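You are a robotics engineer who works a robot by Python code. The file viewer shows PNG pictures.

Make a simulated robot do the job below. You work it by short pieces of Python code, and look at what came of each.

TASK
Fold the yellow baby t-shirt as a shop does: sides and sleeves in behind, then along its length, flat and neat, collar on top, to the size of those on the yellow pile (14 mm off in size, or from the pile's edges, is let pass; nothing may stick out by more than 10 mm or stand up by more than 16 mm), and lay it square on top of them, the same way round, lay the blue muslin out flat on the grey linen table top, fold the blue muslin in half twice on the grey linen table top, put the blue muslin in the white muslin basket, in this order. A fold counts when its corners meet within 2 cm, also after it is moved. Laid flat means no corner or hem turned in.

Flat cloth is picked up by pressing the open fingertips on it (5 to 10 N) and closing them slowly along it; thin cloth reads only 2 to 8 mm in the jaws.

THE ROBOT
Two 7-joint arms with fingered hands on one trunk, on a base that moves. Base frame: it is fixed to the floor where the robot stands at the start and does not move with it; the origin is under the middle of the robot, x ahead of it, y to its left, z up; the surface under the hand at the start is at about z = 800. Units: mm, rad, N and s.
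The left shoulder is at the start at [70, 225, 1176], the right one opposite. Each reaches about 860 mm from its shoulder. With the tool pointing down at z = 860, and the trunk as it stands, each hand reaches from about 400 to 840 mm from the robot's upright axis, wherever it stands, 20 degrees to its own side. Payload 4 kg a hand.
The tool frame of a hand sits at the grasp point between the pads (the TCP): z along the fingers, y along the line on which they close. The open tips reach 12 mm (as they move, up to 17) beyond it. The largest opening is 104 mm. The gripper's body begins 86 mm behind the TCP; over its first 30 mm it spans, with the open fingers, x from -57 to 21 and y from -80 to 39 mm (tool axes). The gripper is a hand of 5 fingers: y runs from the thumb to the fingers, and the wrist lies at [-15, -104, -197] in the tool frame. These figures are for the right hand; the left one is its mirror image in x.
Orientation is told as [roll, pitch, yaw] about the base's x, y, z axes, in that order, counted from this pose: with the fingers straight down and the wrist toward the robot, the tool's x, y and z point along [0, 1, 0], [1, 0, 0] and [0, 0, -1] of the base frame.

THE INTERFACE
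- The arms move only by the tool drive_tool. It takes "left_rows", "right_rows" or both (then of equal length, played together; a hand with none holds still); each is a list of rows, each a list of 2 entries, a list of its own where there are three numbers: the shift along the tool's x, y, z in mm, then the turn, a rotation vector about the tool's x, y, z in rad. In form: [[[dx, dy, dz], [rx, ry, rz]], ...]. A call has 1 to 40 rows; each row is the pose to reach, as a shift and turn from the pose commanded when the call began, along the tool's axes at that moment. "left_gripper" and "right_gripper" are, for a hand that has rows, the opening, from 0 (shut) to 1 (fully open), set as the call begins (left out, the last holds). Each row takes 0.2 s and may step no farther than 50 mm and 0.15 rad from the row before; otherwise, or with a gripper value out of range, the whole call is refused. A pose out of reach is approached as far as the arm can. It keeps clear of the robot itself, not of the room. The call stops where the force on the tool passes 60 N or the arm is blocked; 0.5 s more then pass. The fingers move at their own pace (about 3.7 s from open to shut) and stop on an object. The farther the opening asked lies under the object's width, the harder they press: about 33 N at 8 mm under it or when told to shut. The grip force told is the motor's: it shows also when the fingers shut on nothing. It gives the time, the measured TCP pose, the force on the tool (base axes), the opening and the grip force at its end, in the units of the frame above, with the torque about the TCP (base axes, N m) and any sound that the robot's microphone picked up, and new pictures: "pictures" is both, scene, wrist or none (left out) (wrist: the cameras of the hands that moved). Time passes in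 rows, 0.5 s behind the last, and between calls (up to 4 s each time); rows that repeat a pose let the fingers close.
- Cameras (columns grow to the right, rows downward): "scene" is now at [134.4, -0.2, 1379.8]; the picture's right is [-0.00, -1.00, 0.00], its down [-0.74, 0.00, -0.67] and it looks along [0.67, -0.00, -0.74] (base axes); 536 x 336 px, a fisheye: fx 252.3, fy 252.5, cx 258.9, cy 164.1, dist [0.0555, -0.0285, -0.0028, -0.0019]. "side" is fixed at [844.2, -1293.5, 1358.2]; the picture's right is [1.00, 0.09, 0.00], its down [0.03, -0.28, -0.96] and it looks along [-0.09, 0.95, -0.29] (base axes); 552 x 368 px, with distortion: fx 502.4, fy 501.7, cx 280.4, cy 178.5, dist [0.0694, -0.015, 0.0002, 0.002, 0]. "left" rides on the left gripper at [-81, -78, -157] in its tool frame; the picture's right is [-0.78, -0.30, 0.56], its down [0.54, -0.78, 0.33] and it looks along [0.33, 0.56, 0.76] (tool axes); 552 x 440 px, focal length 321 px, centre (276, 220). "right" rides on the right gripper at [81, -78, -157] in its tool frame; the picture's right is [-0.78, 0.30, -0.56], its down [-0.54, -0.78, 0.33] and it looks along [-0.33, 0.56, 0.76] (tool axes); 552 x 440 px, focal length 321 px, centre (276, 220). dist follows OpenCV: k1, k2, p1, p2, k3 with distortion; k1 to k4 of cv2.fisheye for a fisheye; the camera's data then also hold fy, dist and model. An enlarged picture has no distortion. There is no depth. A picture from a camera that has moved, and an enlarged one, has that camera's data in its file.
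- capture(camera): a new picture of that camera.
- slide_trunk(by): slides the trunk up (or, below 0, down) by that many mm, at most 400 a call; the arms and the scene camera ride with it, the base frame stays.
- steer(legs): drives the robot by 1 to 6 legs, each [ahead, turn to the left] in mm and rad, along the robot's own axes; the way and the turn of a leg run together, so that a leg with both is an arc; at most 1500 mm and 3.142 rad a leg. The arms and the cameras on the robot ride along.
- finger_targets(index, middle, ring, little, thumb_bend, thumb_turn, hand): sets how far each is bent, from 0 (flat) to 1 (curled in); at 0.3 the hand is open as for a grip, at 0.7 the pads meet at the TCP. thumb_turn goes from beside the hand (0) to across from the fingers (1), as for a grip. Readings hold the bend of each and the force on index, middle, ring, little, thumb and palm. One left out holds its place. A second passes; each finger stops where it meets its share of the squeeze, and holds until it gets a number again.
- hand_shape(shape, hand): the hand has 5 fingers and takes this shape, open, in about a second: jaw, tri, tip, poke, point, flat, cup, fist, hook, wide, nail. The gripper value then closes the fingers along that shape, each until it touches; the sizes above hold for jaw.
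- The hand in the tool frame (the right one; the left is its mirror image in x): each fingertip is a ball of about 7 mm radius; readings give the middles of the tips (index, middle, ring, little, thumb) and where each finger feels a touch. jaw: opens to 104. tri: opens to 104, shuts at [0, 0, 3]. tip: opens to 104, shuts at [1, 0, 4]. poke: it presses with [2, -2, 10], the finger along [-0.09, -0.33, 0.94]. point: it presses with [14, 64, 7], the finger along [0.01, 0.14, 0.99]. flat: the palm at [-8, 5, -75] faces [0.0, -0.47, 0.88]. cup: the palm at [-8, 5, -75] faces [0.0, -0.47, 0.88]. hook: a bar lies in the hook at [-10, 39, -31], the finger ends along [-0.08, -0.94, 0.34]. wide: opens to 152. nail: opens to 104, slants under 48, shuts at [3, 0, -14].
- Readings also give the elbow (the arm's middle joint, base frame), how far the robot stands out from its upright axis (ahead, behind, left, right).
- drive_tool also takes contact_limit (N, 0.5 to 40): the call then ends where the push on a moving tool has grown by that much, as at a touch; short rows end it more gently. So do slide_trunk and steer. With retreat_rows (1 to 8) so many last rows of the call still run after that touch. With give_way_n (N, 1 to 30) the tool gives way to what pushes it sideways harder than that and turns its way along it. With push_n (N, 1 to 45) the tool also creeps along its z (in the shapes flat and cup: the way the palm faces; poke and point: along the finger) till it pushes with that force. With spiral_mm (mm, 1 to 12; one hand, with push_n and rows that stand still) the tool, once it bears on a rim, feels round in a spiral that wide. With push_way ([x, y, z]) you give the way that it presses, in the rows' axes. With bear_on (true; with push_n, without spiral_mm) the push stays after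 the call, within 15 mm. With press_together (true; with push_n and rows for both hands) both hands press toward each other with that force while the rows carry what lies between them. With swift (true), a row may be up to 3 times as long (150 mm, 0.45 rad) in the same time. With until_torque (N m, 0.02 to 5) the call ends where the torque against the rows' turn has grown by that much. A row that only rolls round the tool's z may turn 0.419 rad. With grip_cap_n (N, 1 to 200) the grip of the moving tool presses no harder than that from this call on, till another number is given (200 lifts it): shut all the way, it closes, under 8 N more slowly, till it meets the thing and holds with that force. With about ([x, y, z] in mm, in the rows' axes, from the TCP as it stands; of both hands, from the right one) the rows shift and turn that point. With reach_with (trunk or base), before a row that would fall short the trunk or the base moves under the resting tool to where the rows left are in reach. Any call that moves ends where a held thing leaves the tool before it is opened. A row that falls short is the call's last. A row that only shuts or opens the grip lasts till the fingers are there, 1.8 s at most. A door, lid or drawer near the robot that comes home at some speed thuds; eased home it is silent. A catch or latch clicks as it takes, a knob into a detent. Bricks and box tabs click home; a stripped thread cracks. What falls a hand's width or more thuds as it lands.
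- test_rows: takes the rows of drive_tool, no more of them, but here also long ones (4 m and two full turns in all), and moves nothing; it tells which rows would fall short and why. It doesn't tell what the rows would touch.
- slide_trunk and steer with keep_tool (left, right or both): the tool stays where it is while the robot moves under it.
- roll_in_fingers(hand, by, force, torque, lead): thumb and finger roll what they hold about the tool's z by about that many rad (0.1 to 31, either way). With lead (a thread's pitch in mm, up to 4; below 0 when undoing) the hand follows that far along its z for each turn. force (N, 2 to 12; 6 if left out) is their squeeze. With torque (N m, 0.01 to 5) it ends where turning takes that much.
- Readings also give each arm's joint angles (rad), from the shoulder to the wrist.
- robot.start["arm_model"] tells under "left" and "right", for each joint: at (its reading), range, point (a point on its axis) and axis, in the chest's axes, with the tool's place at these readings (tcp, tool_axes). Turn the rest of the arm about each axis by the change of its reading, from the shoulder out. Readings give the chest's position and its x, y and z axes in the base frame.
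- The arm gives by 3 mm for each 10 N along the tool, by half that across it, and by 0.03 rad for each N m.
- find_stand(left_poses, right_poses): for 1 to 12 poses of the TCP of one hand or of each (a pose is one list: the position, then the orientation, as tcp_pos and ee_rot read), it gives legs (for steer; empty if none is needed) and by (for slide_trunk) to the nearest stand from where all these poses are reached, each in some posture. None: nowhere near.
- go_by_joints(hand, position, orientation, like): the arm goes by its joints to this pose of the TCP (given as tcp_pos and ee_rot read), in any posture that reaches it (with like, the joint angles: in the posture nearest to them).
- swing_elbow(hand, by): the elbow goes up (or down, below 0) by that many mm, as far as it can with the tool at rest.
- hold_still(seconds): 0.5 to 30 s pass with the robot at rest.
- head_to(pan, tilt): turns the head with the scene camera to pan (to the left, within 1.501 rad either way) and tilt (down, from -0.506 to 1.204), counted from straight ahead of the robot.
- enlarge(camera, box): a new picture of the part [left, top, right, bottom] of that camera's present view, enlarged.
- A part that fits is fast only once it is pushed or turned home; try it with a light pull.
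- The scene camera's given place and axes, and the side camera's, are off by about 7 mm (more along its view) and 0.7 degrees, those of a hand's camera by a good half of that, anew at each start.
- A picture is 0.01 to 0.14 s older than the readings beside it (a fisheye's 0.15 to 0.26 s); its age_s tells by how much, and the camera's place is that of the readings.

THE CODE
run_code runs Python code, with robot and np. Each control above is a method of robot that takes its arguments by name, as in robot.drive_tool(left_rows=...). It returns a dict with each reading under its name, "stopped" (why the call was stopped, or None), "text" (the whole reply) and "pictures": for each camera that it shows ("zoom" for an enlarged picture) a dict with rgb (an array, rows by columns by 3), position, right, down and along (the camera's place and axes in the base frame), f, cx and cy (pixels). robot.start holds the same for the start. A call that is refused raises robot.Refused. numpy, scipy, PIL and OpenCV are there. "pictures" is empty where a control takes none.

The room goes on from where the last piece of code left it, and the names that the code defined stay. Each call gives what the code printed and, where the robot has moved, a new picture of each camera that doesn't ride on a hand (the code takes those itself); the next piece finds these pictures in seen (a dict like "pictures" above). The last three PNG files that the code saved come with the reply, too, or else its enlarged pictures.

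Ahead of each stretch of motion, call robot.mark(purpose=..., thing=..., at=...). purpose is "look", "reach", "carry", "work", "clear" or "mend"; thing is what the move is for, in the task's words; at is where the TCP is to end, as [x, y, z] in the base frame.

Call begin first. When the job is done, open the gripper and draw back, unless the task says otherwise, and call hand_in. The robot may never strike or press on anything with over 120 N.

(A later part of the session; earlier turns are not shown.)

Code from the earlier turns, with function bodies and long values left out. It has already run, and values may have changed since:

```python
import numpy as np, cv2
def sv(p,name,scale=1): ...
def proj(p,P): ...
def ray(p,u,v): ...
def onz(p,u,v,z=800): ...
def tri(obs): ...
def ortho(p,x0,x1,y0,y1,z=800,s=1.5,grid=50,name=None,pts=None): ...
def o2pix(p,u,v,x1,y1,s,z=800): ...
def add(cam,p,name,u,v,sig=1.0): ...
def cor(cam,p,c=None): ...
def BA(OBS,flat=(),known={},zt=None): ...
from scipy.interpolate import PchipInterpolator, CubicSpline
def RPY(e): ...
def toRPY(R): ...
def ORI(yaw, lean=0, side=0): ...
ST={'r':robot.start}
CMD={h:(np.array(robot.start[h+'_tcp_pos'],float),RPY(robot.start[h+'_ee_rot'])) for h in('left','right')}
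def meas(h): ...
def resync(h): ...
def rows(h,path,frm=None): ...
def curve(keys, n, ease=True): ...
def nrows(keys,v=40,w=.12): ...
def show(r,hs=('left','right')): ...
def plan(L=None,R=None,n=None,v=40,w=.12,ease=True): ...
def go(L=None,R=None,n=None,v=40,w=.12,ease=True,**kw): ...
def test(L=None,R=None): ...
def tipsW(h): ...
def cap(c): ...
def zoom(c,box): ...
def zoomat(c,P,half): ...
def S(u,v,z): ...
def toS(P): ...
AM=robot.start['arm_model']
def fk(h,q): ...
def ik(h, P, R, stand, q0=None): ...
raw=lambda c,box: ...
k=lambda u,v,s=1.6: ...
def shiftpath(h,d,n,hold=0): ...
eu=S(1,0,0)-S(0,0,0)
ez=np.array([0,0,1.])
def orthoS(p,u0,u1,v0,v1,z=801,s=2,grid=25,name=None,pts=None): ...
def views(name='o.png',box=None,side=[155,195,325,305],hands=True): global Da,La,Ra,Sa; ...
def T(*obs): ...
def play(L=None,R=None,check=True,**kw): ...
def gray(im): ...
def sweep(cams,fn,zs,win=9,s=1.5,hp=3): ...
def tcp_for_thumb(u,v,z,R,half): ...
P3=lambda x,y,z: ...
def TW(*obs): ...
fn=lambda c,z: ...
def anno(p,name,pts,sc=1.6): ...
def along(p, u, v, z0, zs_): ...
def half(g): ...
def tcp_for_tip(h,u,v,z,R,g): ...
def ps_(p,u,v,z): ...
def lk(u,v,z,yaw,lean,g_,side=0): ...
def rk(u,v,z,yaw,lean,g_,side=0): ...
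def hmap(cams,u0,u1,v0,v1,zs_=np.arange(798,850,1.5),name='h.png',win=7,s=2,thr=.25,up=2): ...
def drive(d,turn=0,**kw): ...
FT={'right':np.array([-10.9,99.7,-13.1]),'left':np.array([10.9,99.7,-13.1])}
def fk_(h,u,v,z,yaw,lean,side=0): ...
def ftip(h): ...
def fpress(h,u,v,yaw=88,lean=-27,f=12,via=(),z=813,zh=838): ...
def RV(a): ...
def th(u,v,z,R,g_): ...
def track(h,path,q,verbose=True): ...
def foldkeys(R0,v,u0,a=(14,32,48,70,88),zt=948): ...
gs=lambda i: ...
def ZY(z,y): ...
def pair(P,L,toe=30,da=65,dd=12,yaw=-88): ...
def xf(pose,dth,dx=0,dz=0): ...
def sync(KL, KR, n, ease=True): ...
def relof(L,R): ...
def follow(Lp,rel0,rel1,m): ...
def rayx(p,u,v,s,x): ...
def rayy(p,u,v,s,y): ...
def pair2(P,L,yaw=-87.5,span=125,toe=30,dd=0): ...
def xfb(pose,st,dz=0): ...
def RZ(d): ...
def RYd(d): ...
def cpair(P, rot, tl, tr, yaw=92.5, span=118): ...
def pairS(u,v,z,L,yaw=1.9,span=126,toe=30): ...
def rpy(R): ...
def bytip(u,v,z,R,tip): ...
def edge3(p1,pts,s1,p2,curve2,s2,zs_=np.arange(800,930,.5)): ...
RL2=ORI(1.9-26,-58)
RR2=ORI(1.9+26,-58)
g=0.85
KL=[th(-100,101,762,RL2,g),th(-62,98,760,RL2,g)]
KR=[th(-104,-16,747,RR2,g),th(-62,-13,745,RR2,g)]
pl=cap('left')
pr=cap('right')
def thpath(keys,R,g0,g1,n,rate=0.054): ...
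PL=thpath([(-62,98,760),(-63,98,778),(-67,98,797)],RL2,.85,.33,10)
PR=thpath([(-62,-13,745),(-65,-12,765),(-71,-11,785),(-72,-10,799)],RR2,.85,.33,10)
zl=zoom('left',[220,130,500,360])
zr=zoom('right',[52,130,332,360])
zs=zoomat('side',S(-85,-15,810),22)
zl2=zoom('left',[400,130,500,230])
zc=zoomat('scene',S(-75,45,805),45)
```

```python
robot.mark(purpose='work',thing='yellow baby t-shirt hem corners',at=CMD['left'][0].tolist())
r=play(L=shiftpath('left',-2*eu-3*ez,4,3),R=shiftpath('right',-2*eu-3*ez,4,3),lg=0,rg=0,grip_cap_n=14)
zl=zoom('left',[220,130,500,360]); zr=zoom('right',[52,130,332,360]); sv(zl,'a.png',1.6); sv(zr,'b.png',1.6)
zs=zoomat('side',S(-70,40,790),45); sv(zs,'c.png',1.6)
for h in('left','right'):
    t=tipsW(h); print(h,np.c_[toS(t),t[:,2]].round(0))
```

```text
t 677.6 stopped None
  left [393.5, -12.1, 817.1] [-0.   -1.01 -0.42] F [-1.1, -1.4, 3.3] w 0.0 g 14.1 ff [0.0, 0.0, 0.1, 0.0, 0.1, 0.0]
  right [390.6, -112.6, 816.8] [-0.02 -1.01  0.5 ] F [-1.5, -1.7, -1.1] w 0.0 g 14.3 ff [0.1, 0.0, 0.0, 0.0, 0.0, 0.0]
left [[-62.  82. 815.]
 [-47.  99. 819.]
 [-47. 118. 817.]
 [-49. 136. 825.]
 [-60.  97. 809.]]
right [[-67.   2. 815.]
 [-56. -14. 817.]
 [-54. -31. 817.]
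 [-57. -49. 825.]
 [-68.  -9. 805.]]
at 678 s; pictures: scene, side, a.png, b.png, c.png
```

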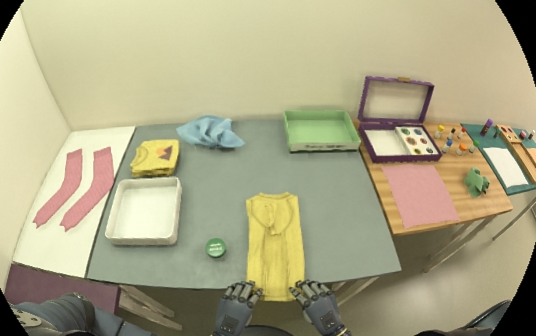

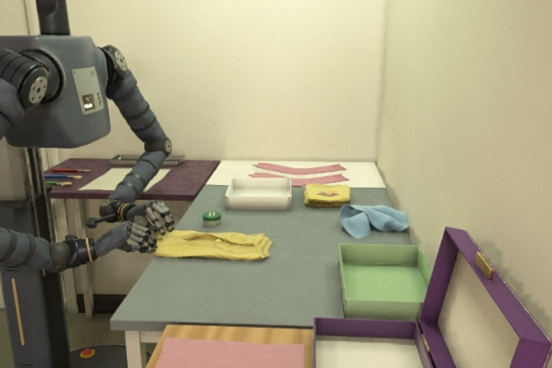

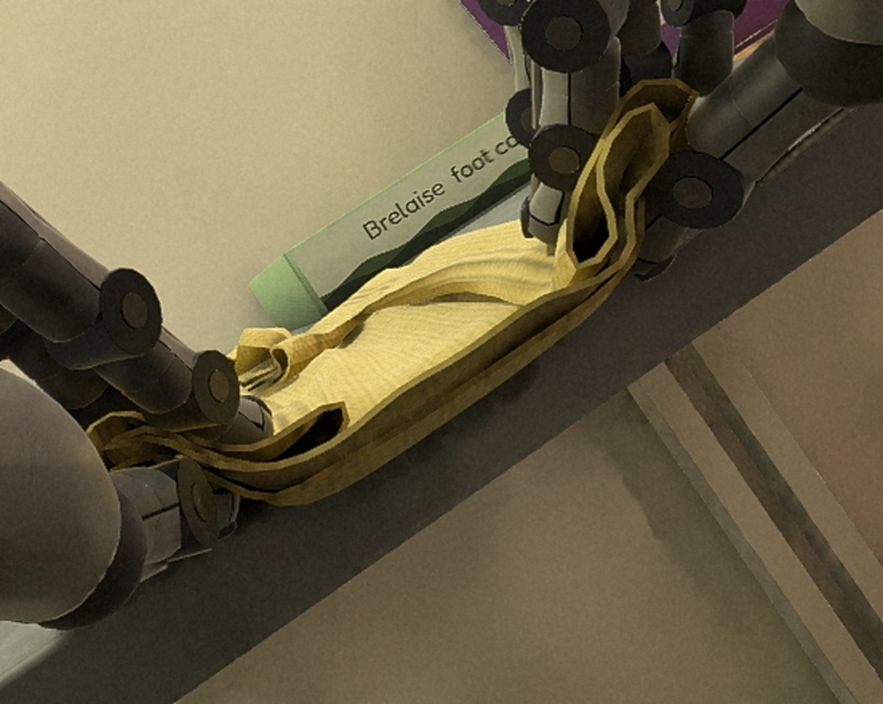

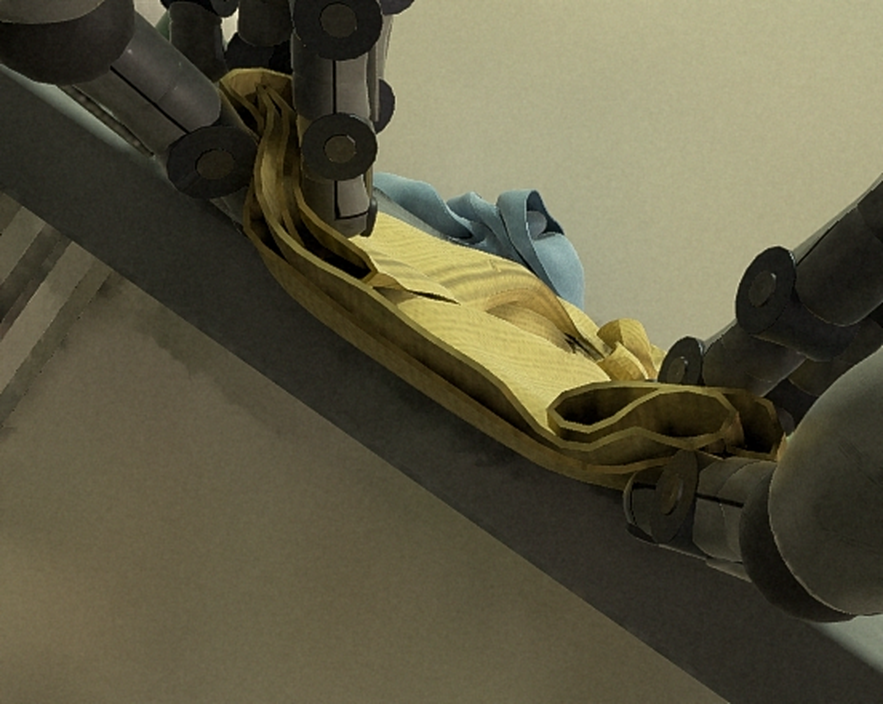

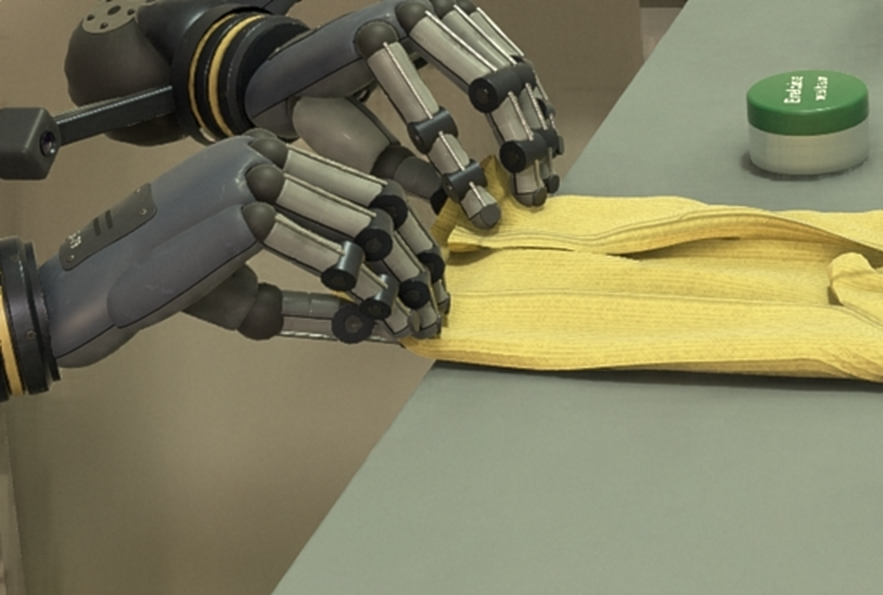

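```python
def fkeys(h,v1,u1,a=(14,33,52,75,94)):
    p,R0=CMD[h]; u0,v0=toS(p); Zr=RZ(-1)
    return [(S(u0+24,v0-1,874),RV(a[0])@R0),(S(u0+76,v0*.7+v1*.3,920),RV(a[1])@R0),(S(u1-120,v0*.45+v1*.55,936),RV(a[2])@R0),(S(u1-46,v0*.15+v1*.85,906),RV(a[3])@R0),(S(u1-4,v1,842),RV(a[4])@R0)]
KL=fkeys('left',81,200); KR=fkeys('right',-19,195)
pp=sync(KL,KR,24); t=test(**pp)
if 'every row' in t['text']:
    robot.mark(purpose='work',thing='yellow baby t-shirt, fold along its length',at=KL[-1][0].tolist())
    r=play(**pp)
    zs=zoomat('side',S(150,30,830),55); sv(zs,'a.png',1.6)
    ps=cap('scene'); orthoS(ps,0,320,-110,170,z=810,s=2.5,name='b.png')
    pl=cap('left'); pr=cap('right'); sv(np.hstack([pl['rgb'],pr['rgb']]),'c.png',1.3)
```

```text
every row is in reach
left fingertips at the last pose, as now bent (base frame): [[648.0, -26.0, 845.0], [650.0, -10.0, 830.0], [647.0, 9.0, 829.0], [655.0, 27.0, 831.0], [641.0, -13.0, 843.0]]
right fingertips at the last pose, as now bent (base frame): [[646.0, -107.0, 842.0], [648.0, -123.0, 831.0], [648.0, -140.0, 830.0], [656.0, -158.0, 832.0], [636.0, -118.0, 845.0]]
t 683.0 stopped None
  left [649.4, -16.4, 842.4] [-0.55  0.56 -0.25] F [-1.3, 0.3, -0.1] w 0.0 g 14.0 ff [0.0, 0.1, 0.0, 0.0, 0.1, 0.0]
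  right [648.2, -115.5, 841.3] [0.53 0.56 0.31] F [0.5, -0.2, 1.7] w 0.0 g 13.8 ff [0.0, 0.0, 0.1, 0.0, 0.0, 0.1]
at 683 s; pictures: scene, side, a.png, b.png, c.png
```

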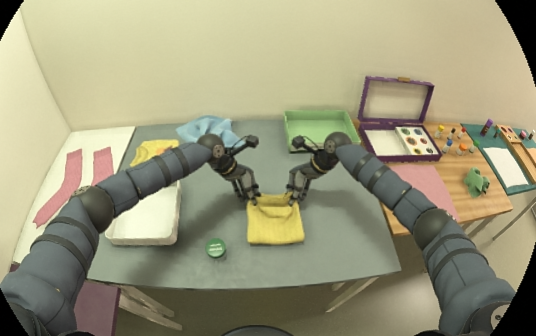

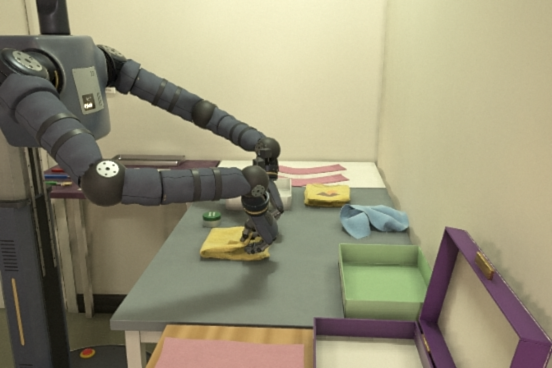

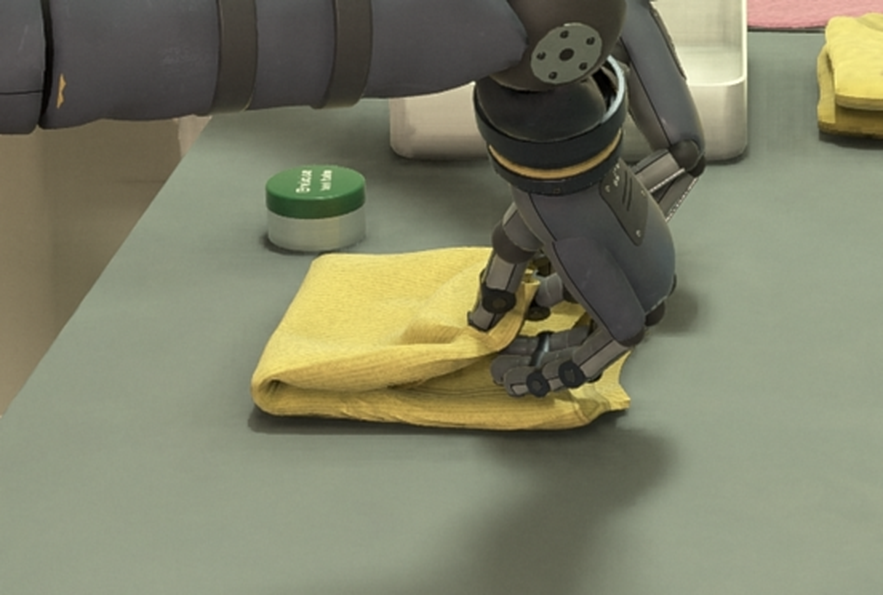

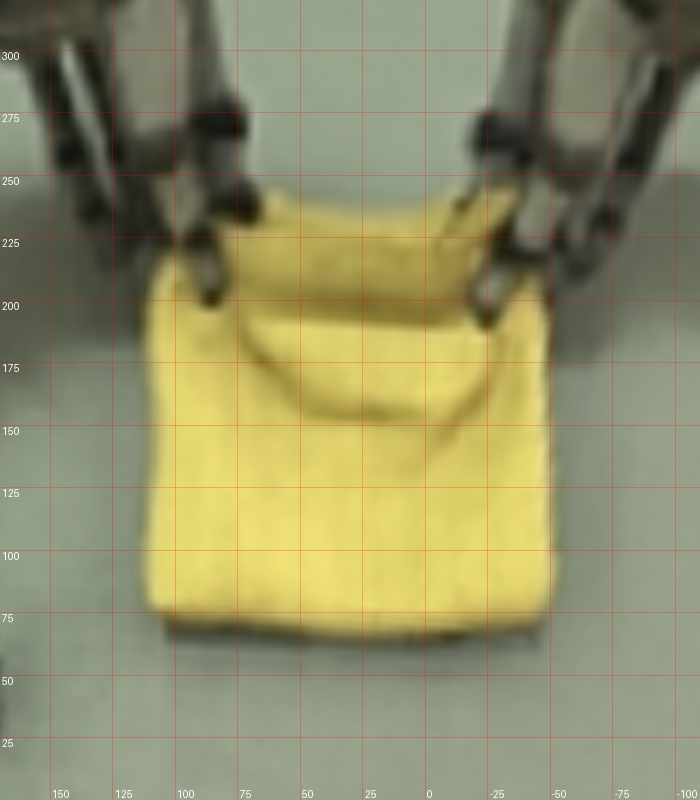

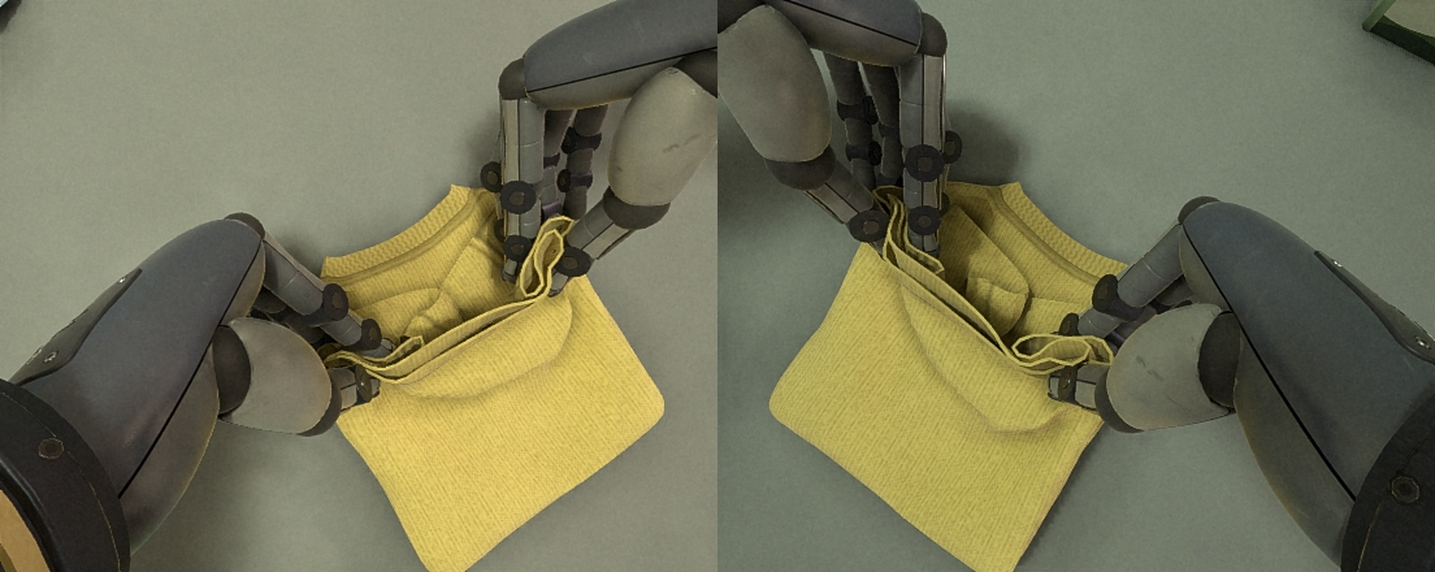

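```python
o=718
print('tip L',T((pl,322,257,1.3),(pr,1017-o,183,1.3)),'tip R',T((pl,452,185,1.3),(pr,1127-o,263,1.3)))
for nm,p_,pts in(('L',pl,[(664,405),(650,430),(600,468),(520,527),(470,565)]),('R',pr,[(769-o,402),(785-o,430),(850-o,478),(930-o,538),(975-o,570)])):
    print(nm,[toS(onz(p_,*k(u,v,1.3),812)).round(0).tolist() for u,v in pts])
print([toS(onz(pl,*k(u,v,1.3),812)).round(0).tolist() for u,v in [(590,280),(630,340),(660,390)]],[toS(onz(pr,*k(u-o,v,1.3),812)).round(0).tolist() for u,v in [(860,250),(820,320),(775,385)]])
print('hem mid',T((pl,460,322,1.3),(pr,962-o,300,1.3)))
zp=zoomat('scene',(847,345,830),50); ortho(zp,740,960,220,470,z=838,s=3,grid=25,name='a.png')
```

```text
tip L (array([250.3,  64.9, 800.9]), array([0.3, 0.3])) tip R (array([243.2, -14.6, 823.8]), array([0.7, 0.7]))
L [[68.0, -57.0], [62.0, -41.0], [62.0, -3.0], [63.0, 55.0], [63.0, 89.0]]
R [[69.0, 113.0], [62.0, 96.0], [63.0, 49.0], [63.0, -6.0], [64.0, -35.0]]
[[154.0, -60.0], [111.0, -61.0], [77.0, -60.0]] [[169.0, 117.0], [124.0, 114.0], [79.0, 115.0]]
hem mid (array([187.4,  33.9, 862.1]), array([0., 0.]))
at 683 s; pictures: a.png
```

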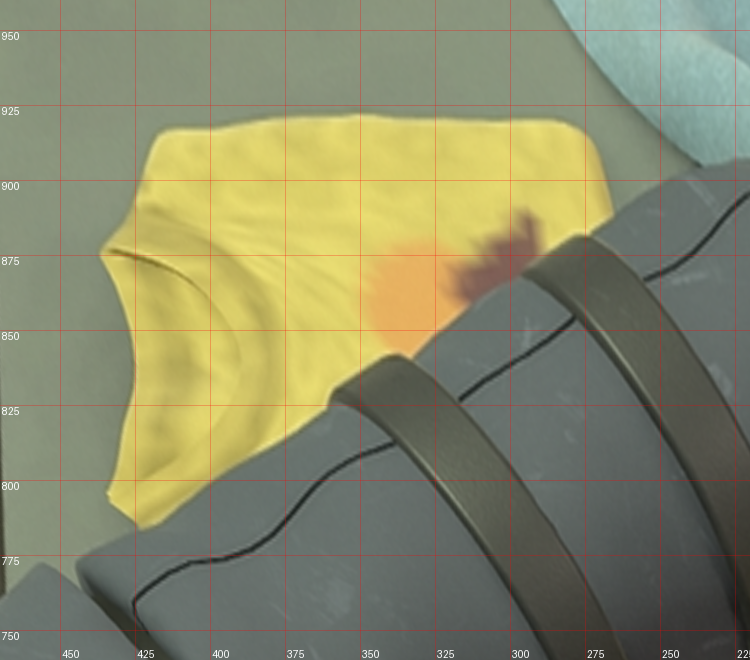

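```python
pL,RL_=CMD['left']; pR,RR_=CMD['right']
robot.mark(purpose='work',thing='yellow baby t-shirt, fold along its length',at=S(211,83,837).tolist())
r=play(**sync([(S(211,83,837),RL_)],[(S(203,-21,837),RR_)],4))
pl=cap('left'); pr=cap('right'); sv(np.hstack([pl['rgb'],pr['rgb']]),'c.png',1.3)
zs=zoomat('side',S(150,30,830),55); sv(zs,'a.png',1.6)
ps=cap('scene'); orthoS(ps,0,320,-110,170,z=810,s=2.5,name='b.png')
```

```text
t 684.4 stopped None
  left [664.4, -13.5, 837.2] [-0.55  0.56 -0.25] F [-2.1, -0.1, -0.4] w 0.0 g 14.3 ff [0.0, 0.1, 0.0, 0.0, 0.0, 0.1]
  right [660.0, -117.3, 836.6] [0.54 0.56 0.31] F [-0.5, 0.2, -0.2] w 0.0 g 13.8 ff [0.1, 0.0, 0.1, 0.0, 0.0, 0.1]
at 684 s; pictures: scene, side, c.png, a.png, b.png
```

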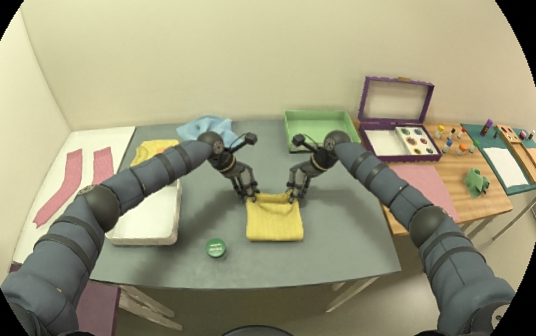

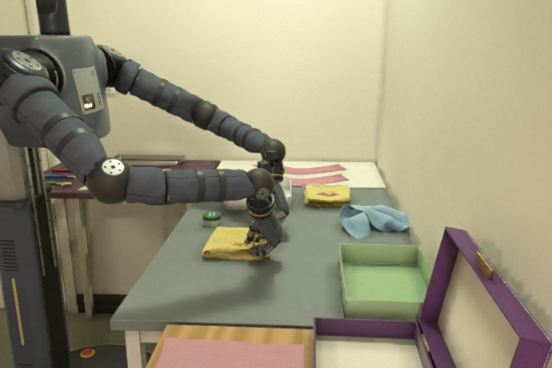

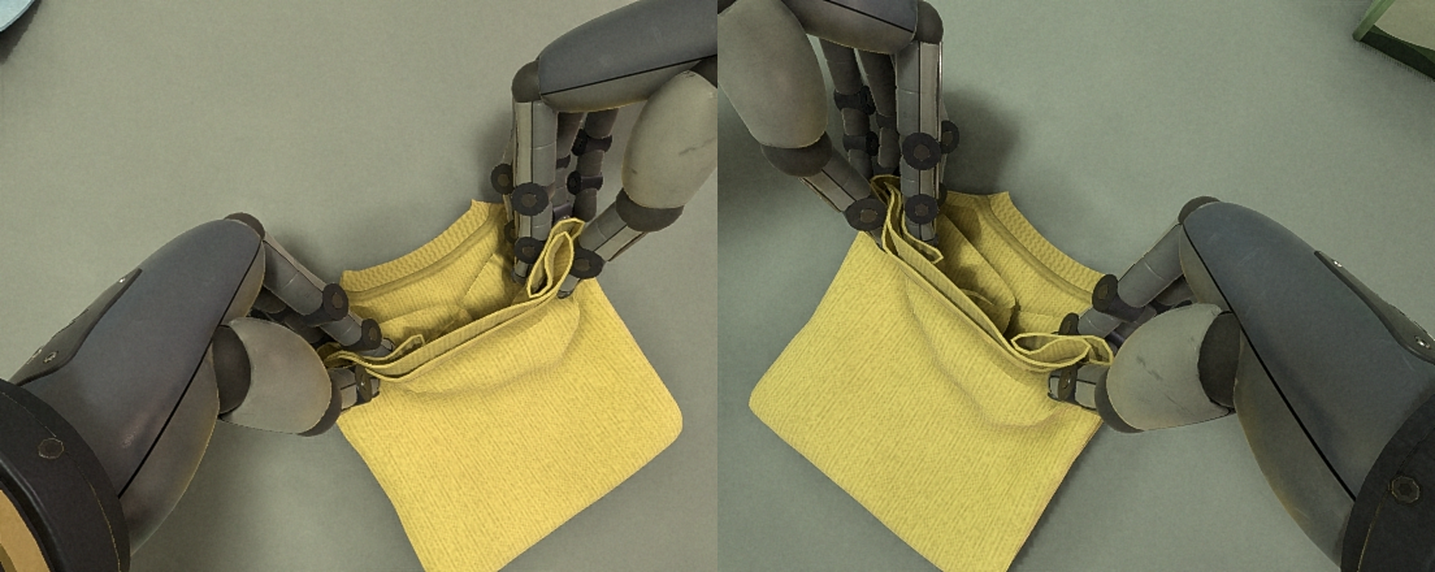

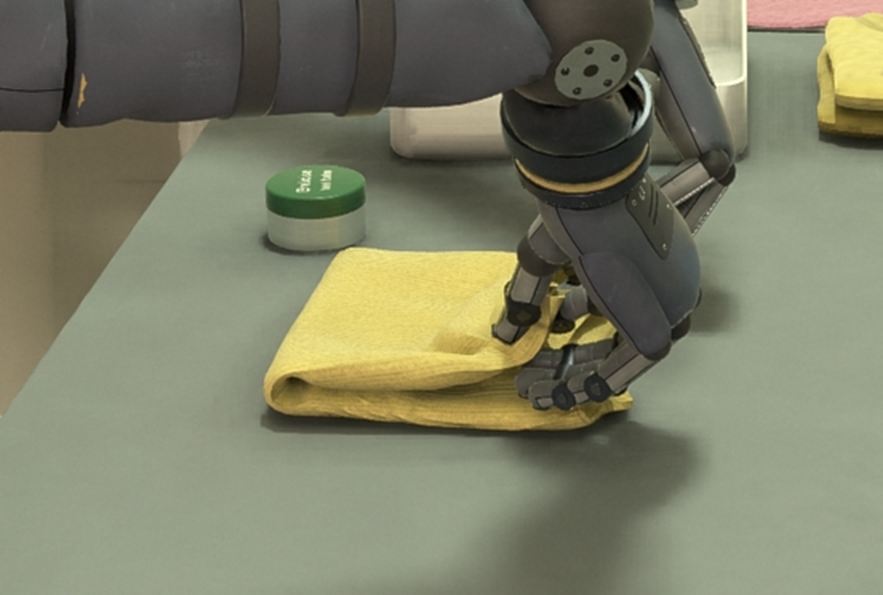

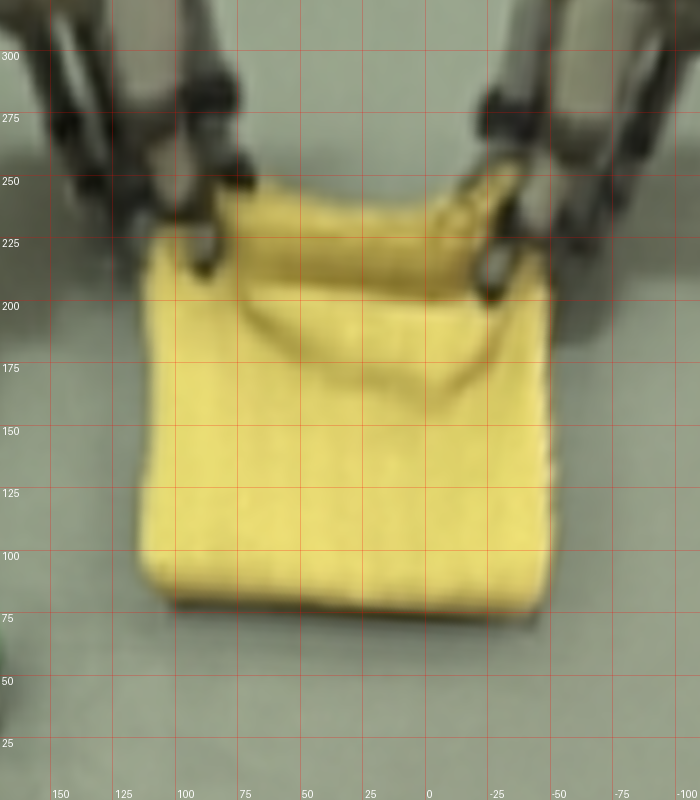

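```python
robot.mark(purpose='clear',thing='yellow baby t-shirt',at=S(275,95,870).tolist())
r=play(L=shiftpath('left',[0,0,1],3),R=shiftpath('right',[0,0,1],3),lg=.16,rg=.16)
pL,RL_=CMD['left']; pR,RR_=CMD['right']
KL=[(S(238,85,838),RV(-6)@RL_),(S(268,90,846),RV(-14)@RL_),(S(282,110,890),RV(-25)@RL_)]
KR=[(S(230,-23,838),RV(-6)@RR_),(S(262,-28,846),RV(-14)@RR_),(S(276,-48,890),RV(-25)@RR_)]
r=play(**sync(KL,KR,11),lg=.2,rg=.2)
pl=cap('left'); pr=cap('right'); sv(np.hstack([pl['rgb'],pr['rgb']]),'c.png',1.3)
zs=zoomat('side',S(170,30,820),50); sv(zs,'a.png',1.6)
ps=zoomat('scene',S(165,30,810),50); orthoS(ps,40,290,-90,150,z=810,s=3,name='b.png')
```

```text
t 685.7 stopped None
  left [664.4, -13.3, 837.8] [-0.55  0.56 -0.25] F [-1.9, 0.4, -0.5] w 16.1 g 0.0 ff [0.0, 0.1, 0.1, 0.0, 0.1, 0.0]
  right [660.1, -117.4, 837.4] [0.54 0.56 0.31] F [-0.6, -0.7, 0.1] w 17.8 g 0.0 ff [0.0, 0.0, 0.0, 0.1, 0.0, 0.0]
t 688.4 stopped None
  left [734.6, 16.0, 890.8] [-0.43  0.14 -0.2 ] F [-0.2, -0.2, -1.2] w 19.6 g 0.0 ff [0.0, 0.0, 0.1, 0.0, 0.0, 0.1]
  right [733.8, -142.2, 889.7] [0.42 0.14 0.28] F [-0.9, -1.6, 0.2] w 21.0 g 0.0 ff [0.0, 0.0, 0.0, 0.0, 0.1, 0.0]
at 688 s; pictures: scene, side, c.png, a.png, b.png
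```

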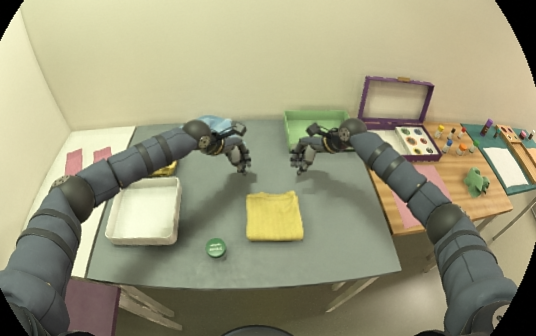

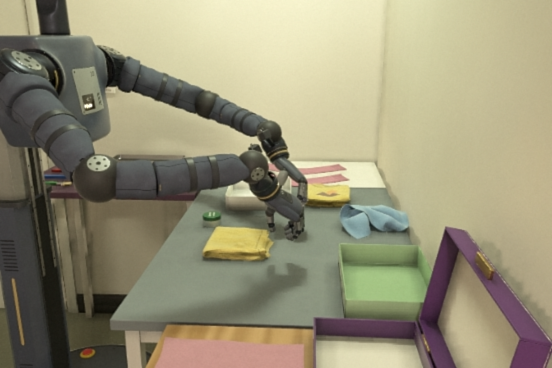

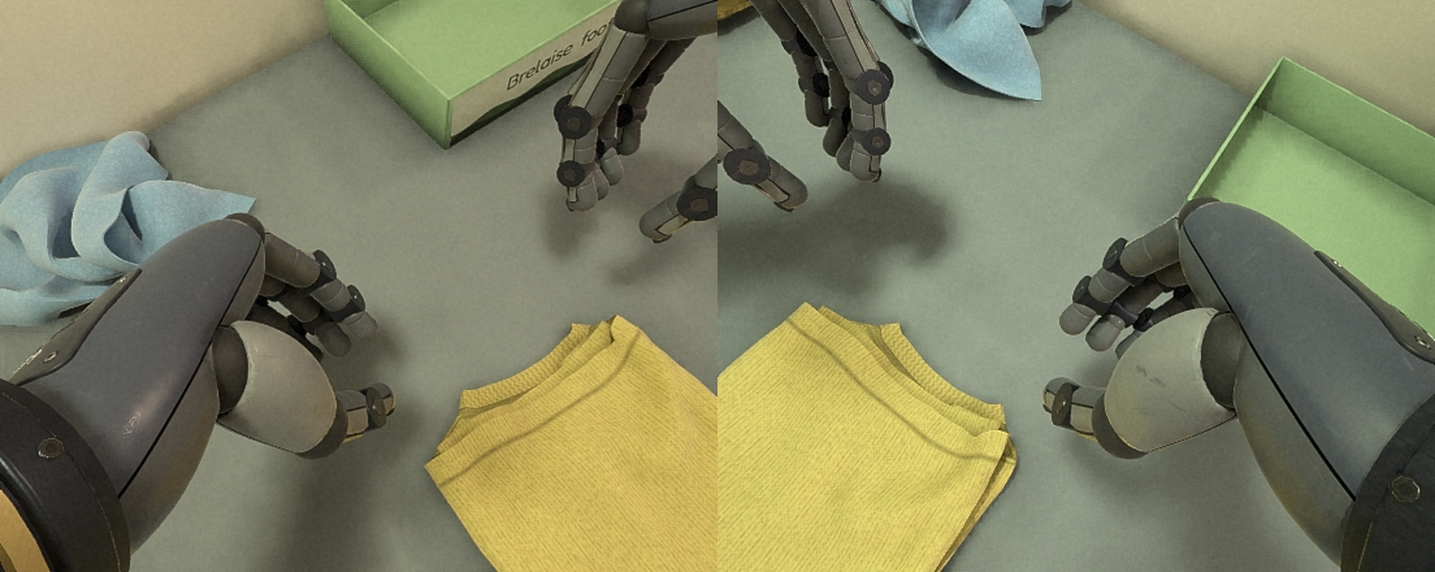

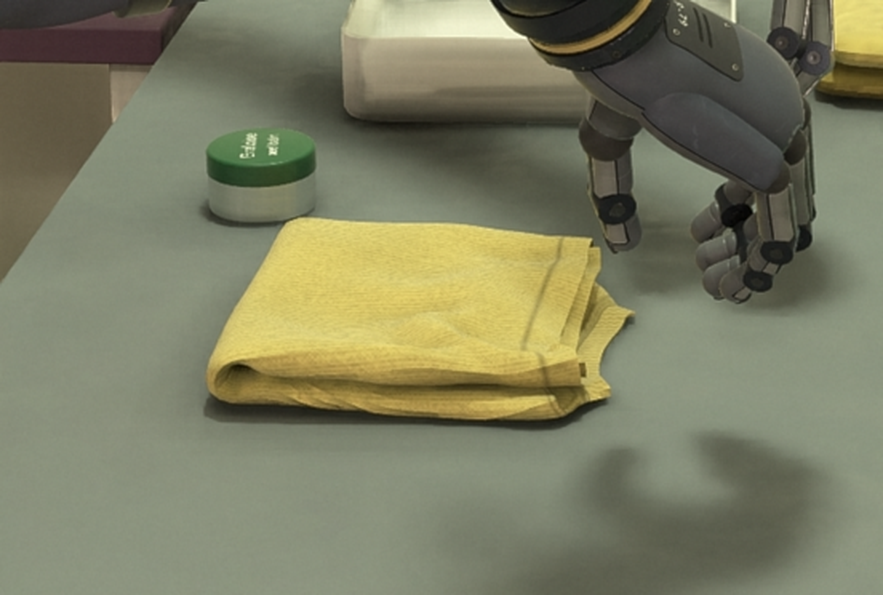

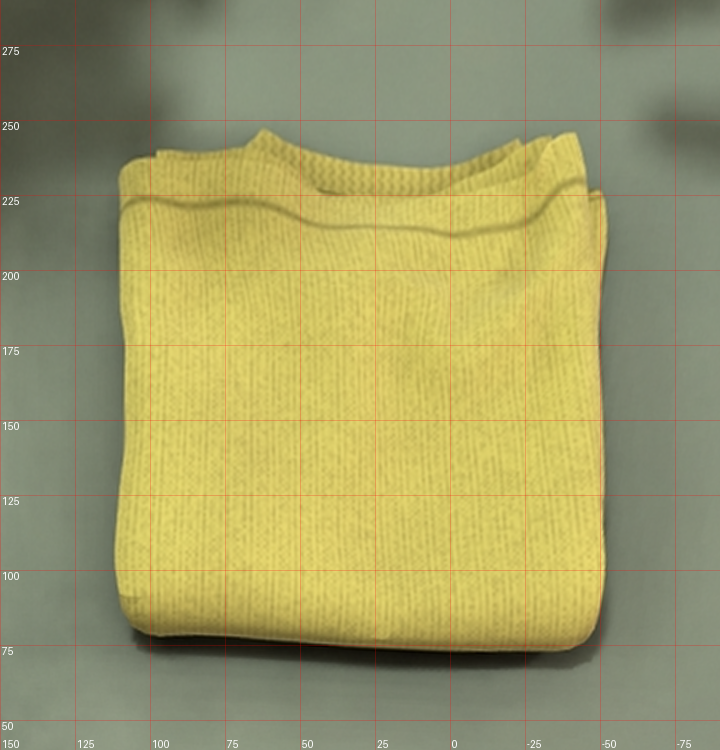

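```python
print(FT, AM['right']['range'])
r=ST['r']; bx,by,bh=r['robot x, y, heading']; print(bx,by,bh,[kk for kk in r.keys() if 'chest' in kk or 'joint' in kk])
cz=r['chest'][2] if 'chest' in r else None
print({kk:r[kk] for kk in r if 'chest' in kk or 'joint' in kk})
```

```text
{'right': array([-10.2, 105.5, -20.5]), 'left': array([ 10.2, 105.5, -20.5])} [[-1.15192, 2.96706], [-0.40143, 2.56563], [-2.56563, 2.56563], [0.03491, 2.51327], [-2.86234, 2.86234], [-2.00713, 2.00713], [-3.00197, 3.00197]]
96.9 -9.3 -0.004 ['left_joint angles', 'right_joint angles', "left joints allow a turn about the tool's z of", "right joints allow a turn about the tool's z of", 'chest position', 'chest axes']
{'left_joint angles': [1.127, 0.435, -1.384, 1.244, 1.185, -0.799, 0.775], 'right_joint angles': [0.909, 0.536, -0.958, 1.237, 1.211, -0.991, 0.335], "left joints allow a turn about the tool's z of": [1.222, -1.571], "right joints allow a turn about the tool's z of": [1.92, -1.047], 'chest position': [99.3, -11.8, 1254.2], 'chest axes': [[1.0, -0.0043, 0.0], [0.0043, 1.0, 0.0001], [0.0, -0.0001, 1.0]]}
at 688 s; pictures: none, as the robot has not moved
```

```python
def stand(): 
    r=ST['r']; c=r['chest position']; return (c[0],c[1],r['robot x, y, heading'][2],c[2])
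def flatc(h,C,z,yaw,off=(70,0),lean=-27):
    # flat hand whose finger tips lie off[0] ahead of C and off[1] to the left of it
    R=ORI(yaw,lean); t=np.array([C[0],C[1],z])+RZ(yaw)@[off[0],off[1],0]
    return (t-R@FT[h],R)
for h,C,ys in(('right',S(160,30,0),range(150,-61,-15)),('right',S(75,35,0),range(150,-61,-15)),('right',S(-12,45,0),range(150,-61,-15)),('left',S(160,30,0),range(-150,61,15)),('left',S(-12,45,0),range(-150,61,15))):
    q=np.array(ST['r'][h+'_joint angles']); out=[]
    for y in ys:
        P,R=flatc(h,C,825,y); q2,e,pts=ik(h,P,R,stand(),q); out.append((y,int(e),round(q2[5],1),int(pts[3][2])))
    print(h,C.round(),out)
```

```text
right [615. -68.   0.] [(150, 67, np.float64(-1.8), 1089), (135, 43, np.float64(-1.7), 1080), (120, 16, np.float64(-1.6), 1070), (105, 0, np.float64(-1.4), 1023), (90, 0, np.float64(-1.1), 1002), (75, 0, np.float64(-0.7), 1008), (60, 0, np.float64(-0.4), 996), (45, 0, np.float64(-0.2), 992), (30, 0, np.float64(-0.4), 954), (15, 0, np.float64(-0.6), 944), (0, 0, np.float64(-1.0), 942), (-15, 0, np.float64(-1.3), 937), (-30, 0, np.float64(-1.5), 942), (-45, 0, np.float64(-1.6), 952), (-60, 0, np.float64(-1.7), 981)]
right [530. -66.   0.] [(150, 10, np.float64(-1.9), 1068), (135, 0, np.float64(-1.7), 1035), (120, 0, np.float64(-1.4), 1028), (105, 0, np.float64(-1.2), 1004), (90, 0, np.float64(-0.9), 999), (75, 0, np.float64(-0.6), 1000), (60, 0, np.float64(0.1), 1053), (45, 0, np.float64(-0.2), 983), (30, 0, np.float64(-0.4), 962), (15, 0, np.float64(-0.8), 954), (0, 0, np.float64(-1.0), 937), (-15, 0, np.float64(-1.4), 931), (-30, 0, np.float64(-1.6), 928), (-45, 0, np.float64(-1.8), 932), (-60, 0, np.float64(-1.8), 947)]
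right [443. -59.   0.] [(150, 0, np.float64(-1.6), 1050), (135, 0, np.float64(-1.4), 1025), (120, 0, np.float64(-1.2), 1027), (105, 0, np.float64(-0.9), 1021), (90, 0, np.float64(-0.6), 1023), (75, 0, np.float64(-0.4), 1009), (60, 0, np.float64(-0.1), 1017), (45, 0, np.float64(-0.2), 983), (30, 0, np.float64(-0.5), 978), (15, 0, np.float64(-1.0), 965), (0, 0, np.float64(-1.2), 945), (-15, 0, np.float64(-1.5), 930), (-30, 0, np.float64(-1.7), 924), (-45, 0, np.float64(-1.9), 925), (-60, 0, np.float64(-2.0), 934)]
left [615. -68.   0.] [(-150, 82, np.float64(-1.7), 1093), (-135, 53, np.float64(-1.6), 1083), (-120, 22, np.float64(-1.5), 1072), (-105, 0, np.float64(-1.2), 1033), (-90, 0, np.float64(0.7), 1113), (-75, 0, np.float64(0.3), 1098), (-60, 0, np.float64(-0.0), 1024), (-45, 0, np.float64(-0.3), 975), (-30, 0, np.float64(-0.6), 961), (-15, 0, np.float64(-1.0), 965), (0, 0, np.float64(-1.3), 967), (15, 0, np.float64(-1.5), 974), (30, 0, np.float64(-1.7), 1001), (45, 13, np.float64(-1.7), 1024), (60, 46, np.float64(-1.9), 1036)]
left [443. -59.   0.] [(-150, 0, np.float64(-1.6), 1031), (-135, 0, np.float64(-1.3), 1023), (-120, 0, np.float64(-1.0), 1022), (-105, 0, np.float64(-0.7), 1017), (-90, 0, np.float64(-0.4), 1019), (-75, 0, np.float64(-0.1), 1022), (-60, 0, np.float64(-0.2), 974), (-45, 0, np.float64(-0.6), 973), (-30, 0, np.float64(-0.9), 959), (-15, 0, np.float64(-1.2), 939), (0, 0, np.float64(-1.4), 927), (15, 0, np.float64(-1.7), 926), (30, 0, np.float64(-1.8), 931), (45, 0, np.float64(-1.9), 947), (60, 21, np.float64(-2.0), 957)]
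at 688 s; pictures: none, as the robot has not moved
```

```python
C0=S(157,30,0); C1=S(-10,35,0)
def stroke(h,C0,C1,y0,y1,z,n,off,lean,a=0):
    out=[]
    for i in range(n):
        s=(i+1)/n; s=0.6*s+0.4*(0.5-0.5*np.cos(np.pi*s)); out.append(flatc(h,C0*(1-s)+C1*s,z,y0+(y1-y0)*s,off,lean))
    return out
for y0 in(-10,-20,-30):
    off=(62,-5)
    K=[(S(235,-30,900),ORI(10,-10)),flatc('right',C0,860,y0,off,-26),flatc('right',C0,835,y0,off,-26)]
    A=curve([CMD['right']]+K,12); B=stroke('right',C0,C1,y0,y0+182,825,28,off,-26)
    q=np.array(ST['r']['right_joint angles']); log=[]
    for P,R in A+B:
        q,e,pts=ik('right',P,R,stand(),q); cam=P+R@[81,-78,-157]; log.append((int(e),q[4:].round(1).tolist(),int(np.hypot(cam[0]-505,cam[1]-93)),int(cam[2])))
    print(y0,log[11::3]); t=robot.test_rows(right_rows=rows('right',A+B)); print(t['text'][:400])
```

```text
-10 [(0, [-0.6, -1.4, 1.7], 61, 877), (0, [-0.6, -1.2, 1.7], 112, 867), (0, [-0.7, -0.8, 1.6], 174, 867), (0, [-0.8, -0.4, 1.7], 238, 867), (0, [-0.8, 0.2, 1.5], 293, 867), (0, [-0.7, 0.7, 1.3], 330, 867), (0, [-0.7, 1.0, 1.1], 345, 867), (0, [-0.7, 1.4, 1.0], 339, 867), (0, [-0.8, 1.6, 0.8], 318, 867), (0, [-0.9, 1.8, 0.7], 292, 867)]
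every row is in reach
right fingertips at the last pose, as now bent (base frame): [[450.0, -81.0, 764.0], [451.0, -64.0, 764.0], [455.0, -48.0, 768.0], [461.0, -33.0, 781.0], [483.0, -79.0, 749.0]]
-20 [(0, [-0.6, -1.6, 1.7], 29, 877), (0, [-0.7, -1.3, 1.6], 81, 867), (0, [-0.7, -1.0, 1.5], 146, 867), (0, [-0.7, -0.6, 1.5], 214, 867), (0, [-0.7, -0.1, 1.4], 275, 867), (0, [-0.6, 0.4, 1.3], 320, 867), (0, [-0.5, 0.8, 1.1], 343, 867), (0, [-0.5, 1.2, 1.0], 344, 867), (0, [-0.6, 1.4, 0.9], 330, 867), (0, [-0.7, 1.6, 0.8], 309, 867)]
every row is in reach
right fingertips at the last pose, as now bent (base frame): [[448.0, -81.0, 764.0], [452.0, -65.0, 764.0], [459.0, -50.0, 768.0], [468.0, -36.0, 781.0], [481.0, -86.0, 749.0]]
-30 [(0, [-0.7, -1.6, 1.7], 10, 877), (0, [-0.8, -1.4, 1.6], 49, 867), (0, [-0.7, -1.1, 1.5], 116, 867), (0, [-0.7, -0.7, 1.4], 188, 867), (0, [-0.6, -0.3, 1.3], 255, 867), (0, [-0.6, 0.2, 1.3], 307, 867), (0, [-0.6, 0.6, 1.2], 338, 867), (0, [-0.6, 1.0, 1.1], 347, 867), (0, [-0.6, 1.3, 0.9], 339, 867), (0, [-0.6, 1.4, 0.9], 323, 867)]
every row is in reach
right fingertips at the last pose, as now bent (base frame): [[446.0, -82.0, 764.0], [453.0, -66.0, 764.0], [462.0, -53.0, 768.0], [473.0, -41.0, 781.0], [477.0, -92.0, 749.0]]
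at 688 s; pictures: scene, side
```

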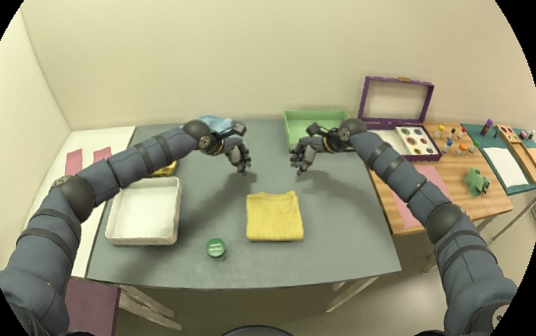

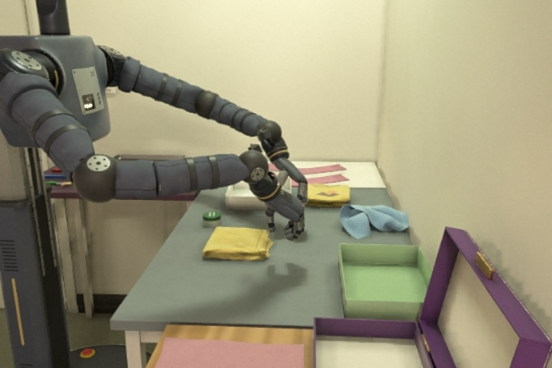

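```python
y0=-18; off=(60,-3)
robot.mark(purpose='reach',thing='folded yellow baby t-shirt (press flat)',at=flatc('right',C0,830,y0,off,-27)[0].tolist())
r=robot.hand_shape(shape='flat',hand='right'); ST['r']=r
KR=[(S(225,-20,880),ORI(8,-8)),flatc('right',C0,880,y0+5,off,-22),flatc('right',C0,858,y0,off,-26),flatc('right',C0,838,y0,off,-27)]
KL=[(S(200,220,940),ORI(-35,-15)),(S(30,290,935),ORI(-42,-35)),(S(-90,250,895),ORI(-42,-44)),(S(-125,215,860),ORI(-40,-48))]
pp=sync(KL,KR,19); r=play(**pp,lg=.7)
t=tipsW('right'); print(np.c_[toS(t),t[:,2]].round(0))
r=play(R=shiftpath('right',[0,0,-9],2,4),push_n=15)
t=tipsW('right'); print(np.c_[toS(t),t[:,2]].round(0))
zs=zoomat('side',S(130,30,820),60); sv(zs,'a.png',1.6)
ps=zoomat('scene',S(150,30,810),60); orthoS(ps,0,290,-100,220,z=810,s=2.5,name='b.png')
```

```text
t 694.0 stopped None
  left [324.1, 106.7, 860.3] [-0.   -0.84 -0.7 ] F [-0.5, -0.2, 2.7] w 74.9 g 0.1 ff [0.1, 0.0, 0.1, 0.0, 0.0, 0.0]
  right [590.6, -53.2, 771.5] [-0.   -0.47 -0.31] F [0.3, -1.3, 0.2] w 0.0 g 0.2 ff [0.0, 0.0, 0.0, 0.0, 0.0, 0.0]
[[210.  31. 835.]
 [213.   7. 836.]
 [196. -11. 836.]
 [165. -23. 834.]
 [178.  73. 839.]]
t 695.7 stopped None
  right [590.7, -52.1, 748.1] [ 0.01 -0.47 -0.32] F [1.6, -0.2, 11.9] w 0.0 g 0.1 ff [0.0, 0.0, 0.1, 0.0, 0.1, 0.1]
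[[208.  31. 815.]
 [214.   6. 815.]
 [196. -11. 815.]
 [163. -24. 819.]
 [177.  75. 817.]]
at 696 s; pictures: scene, side, a.png, b.png
```

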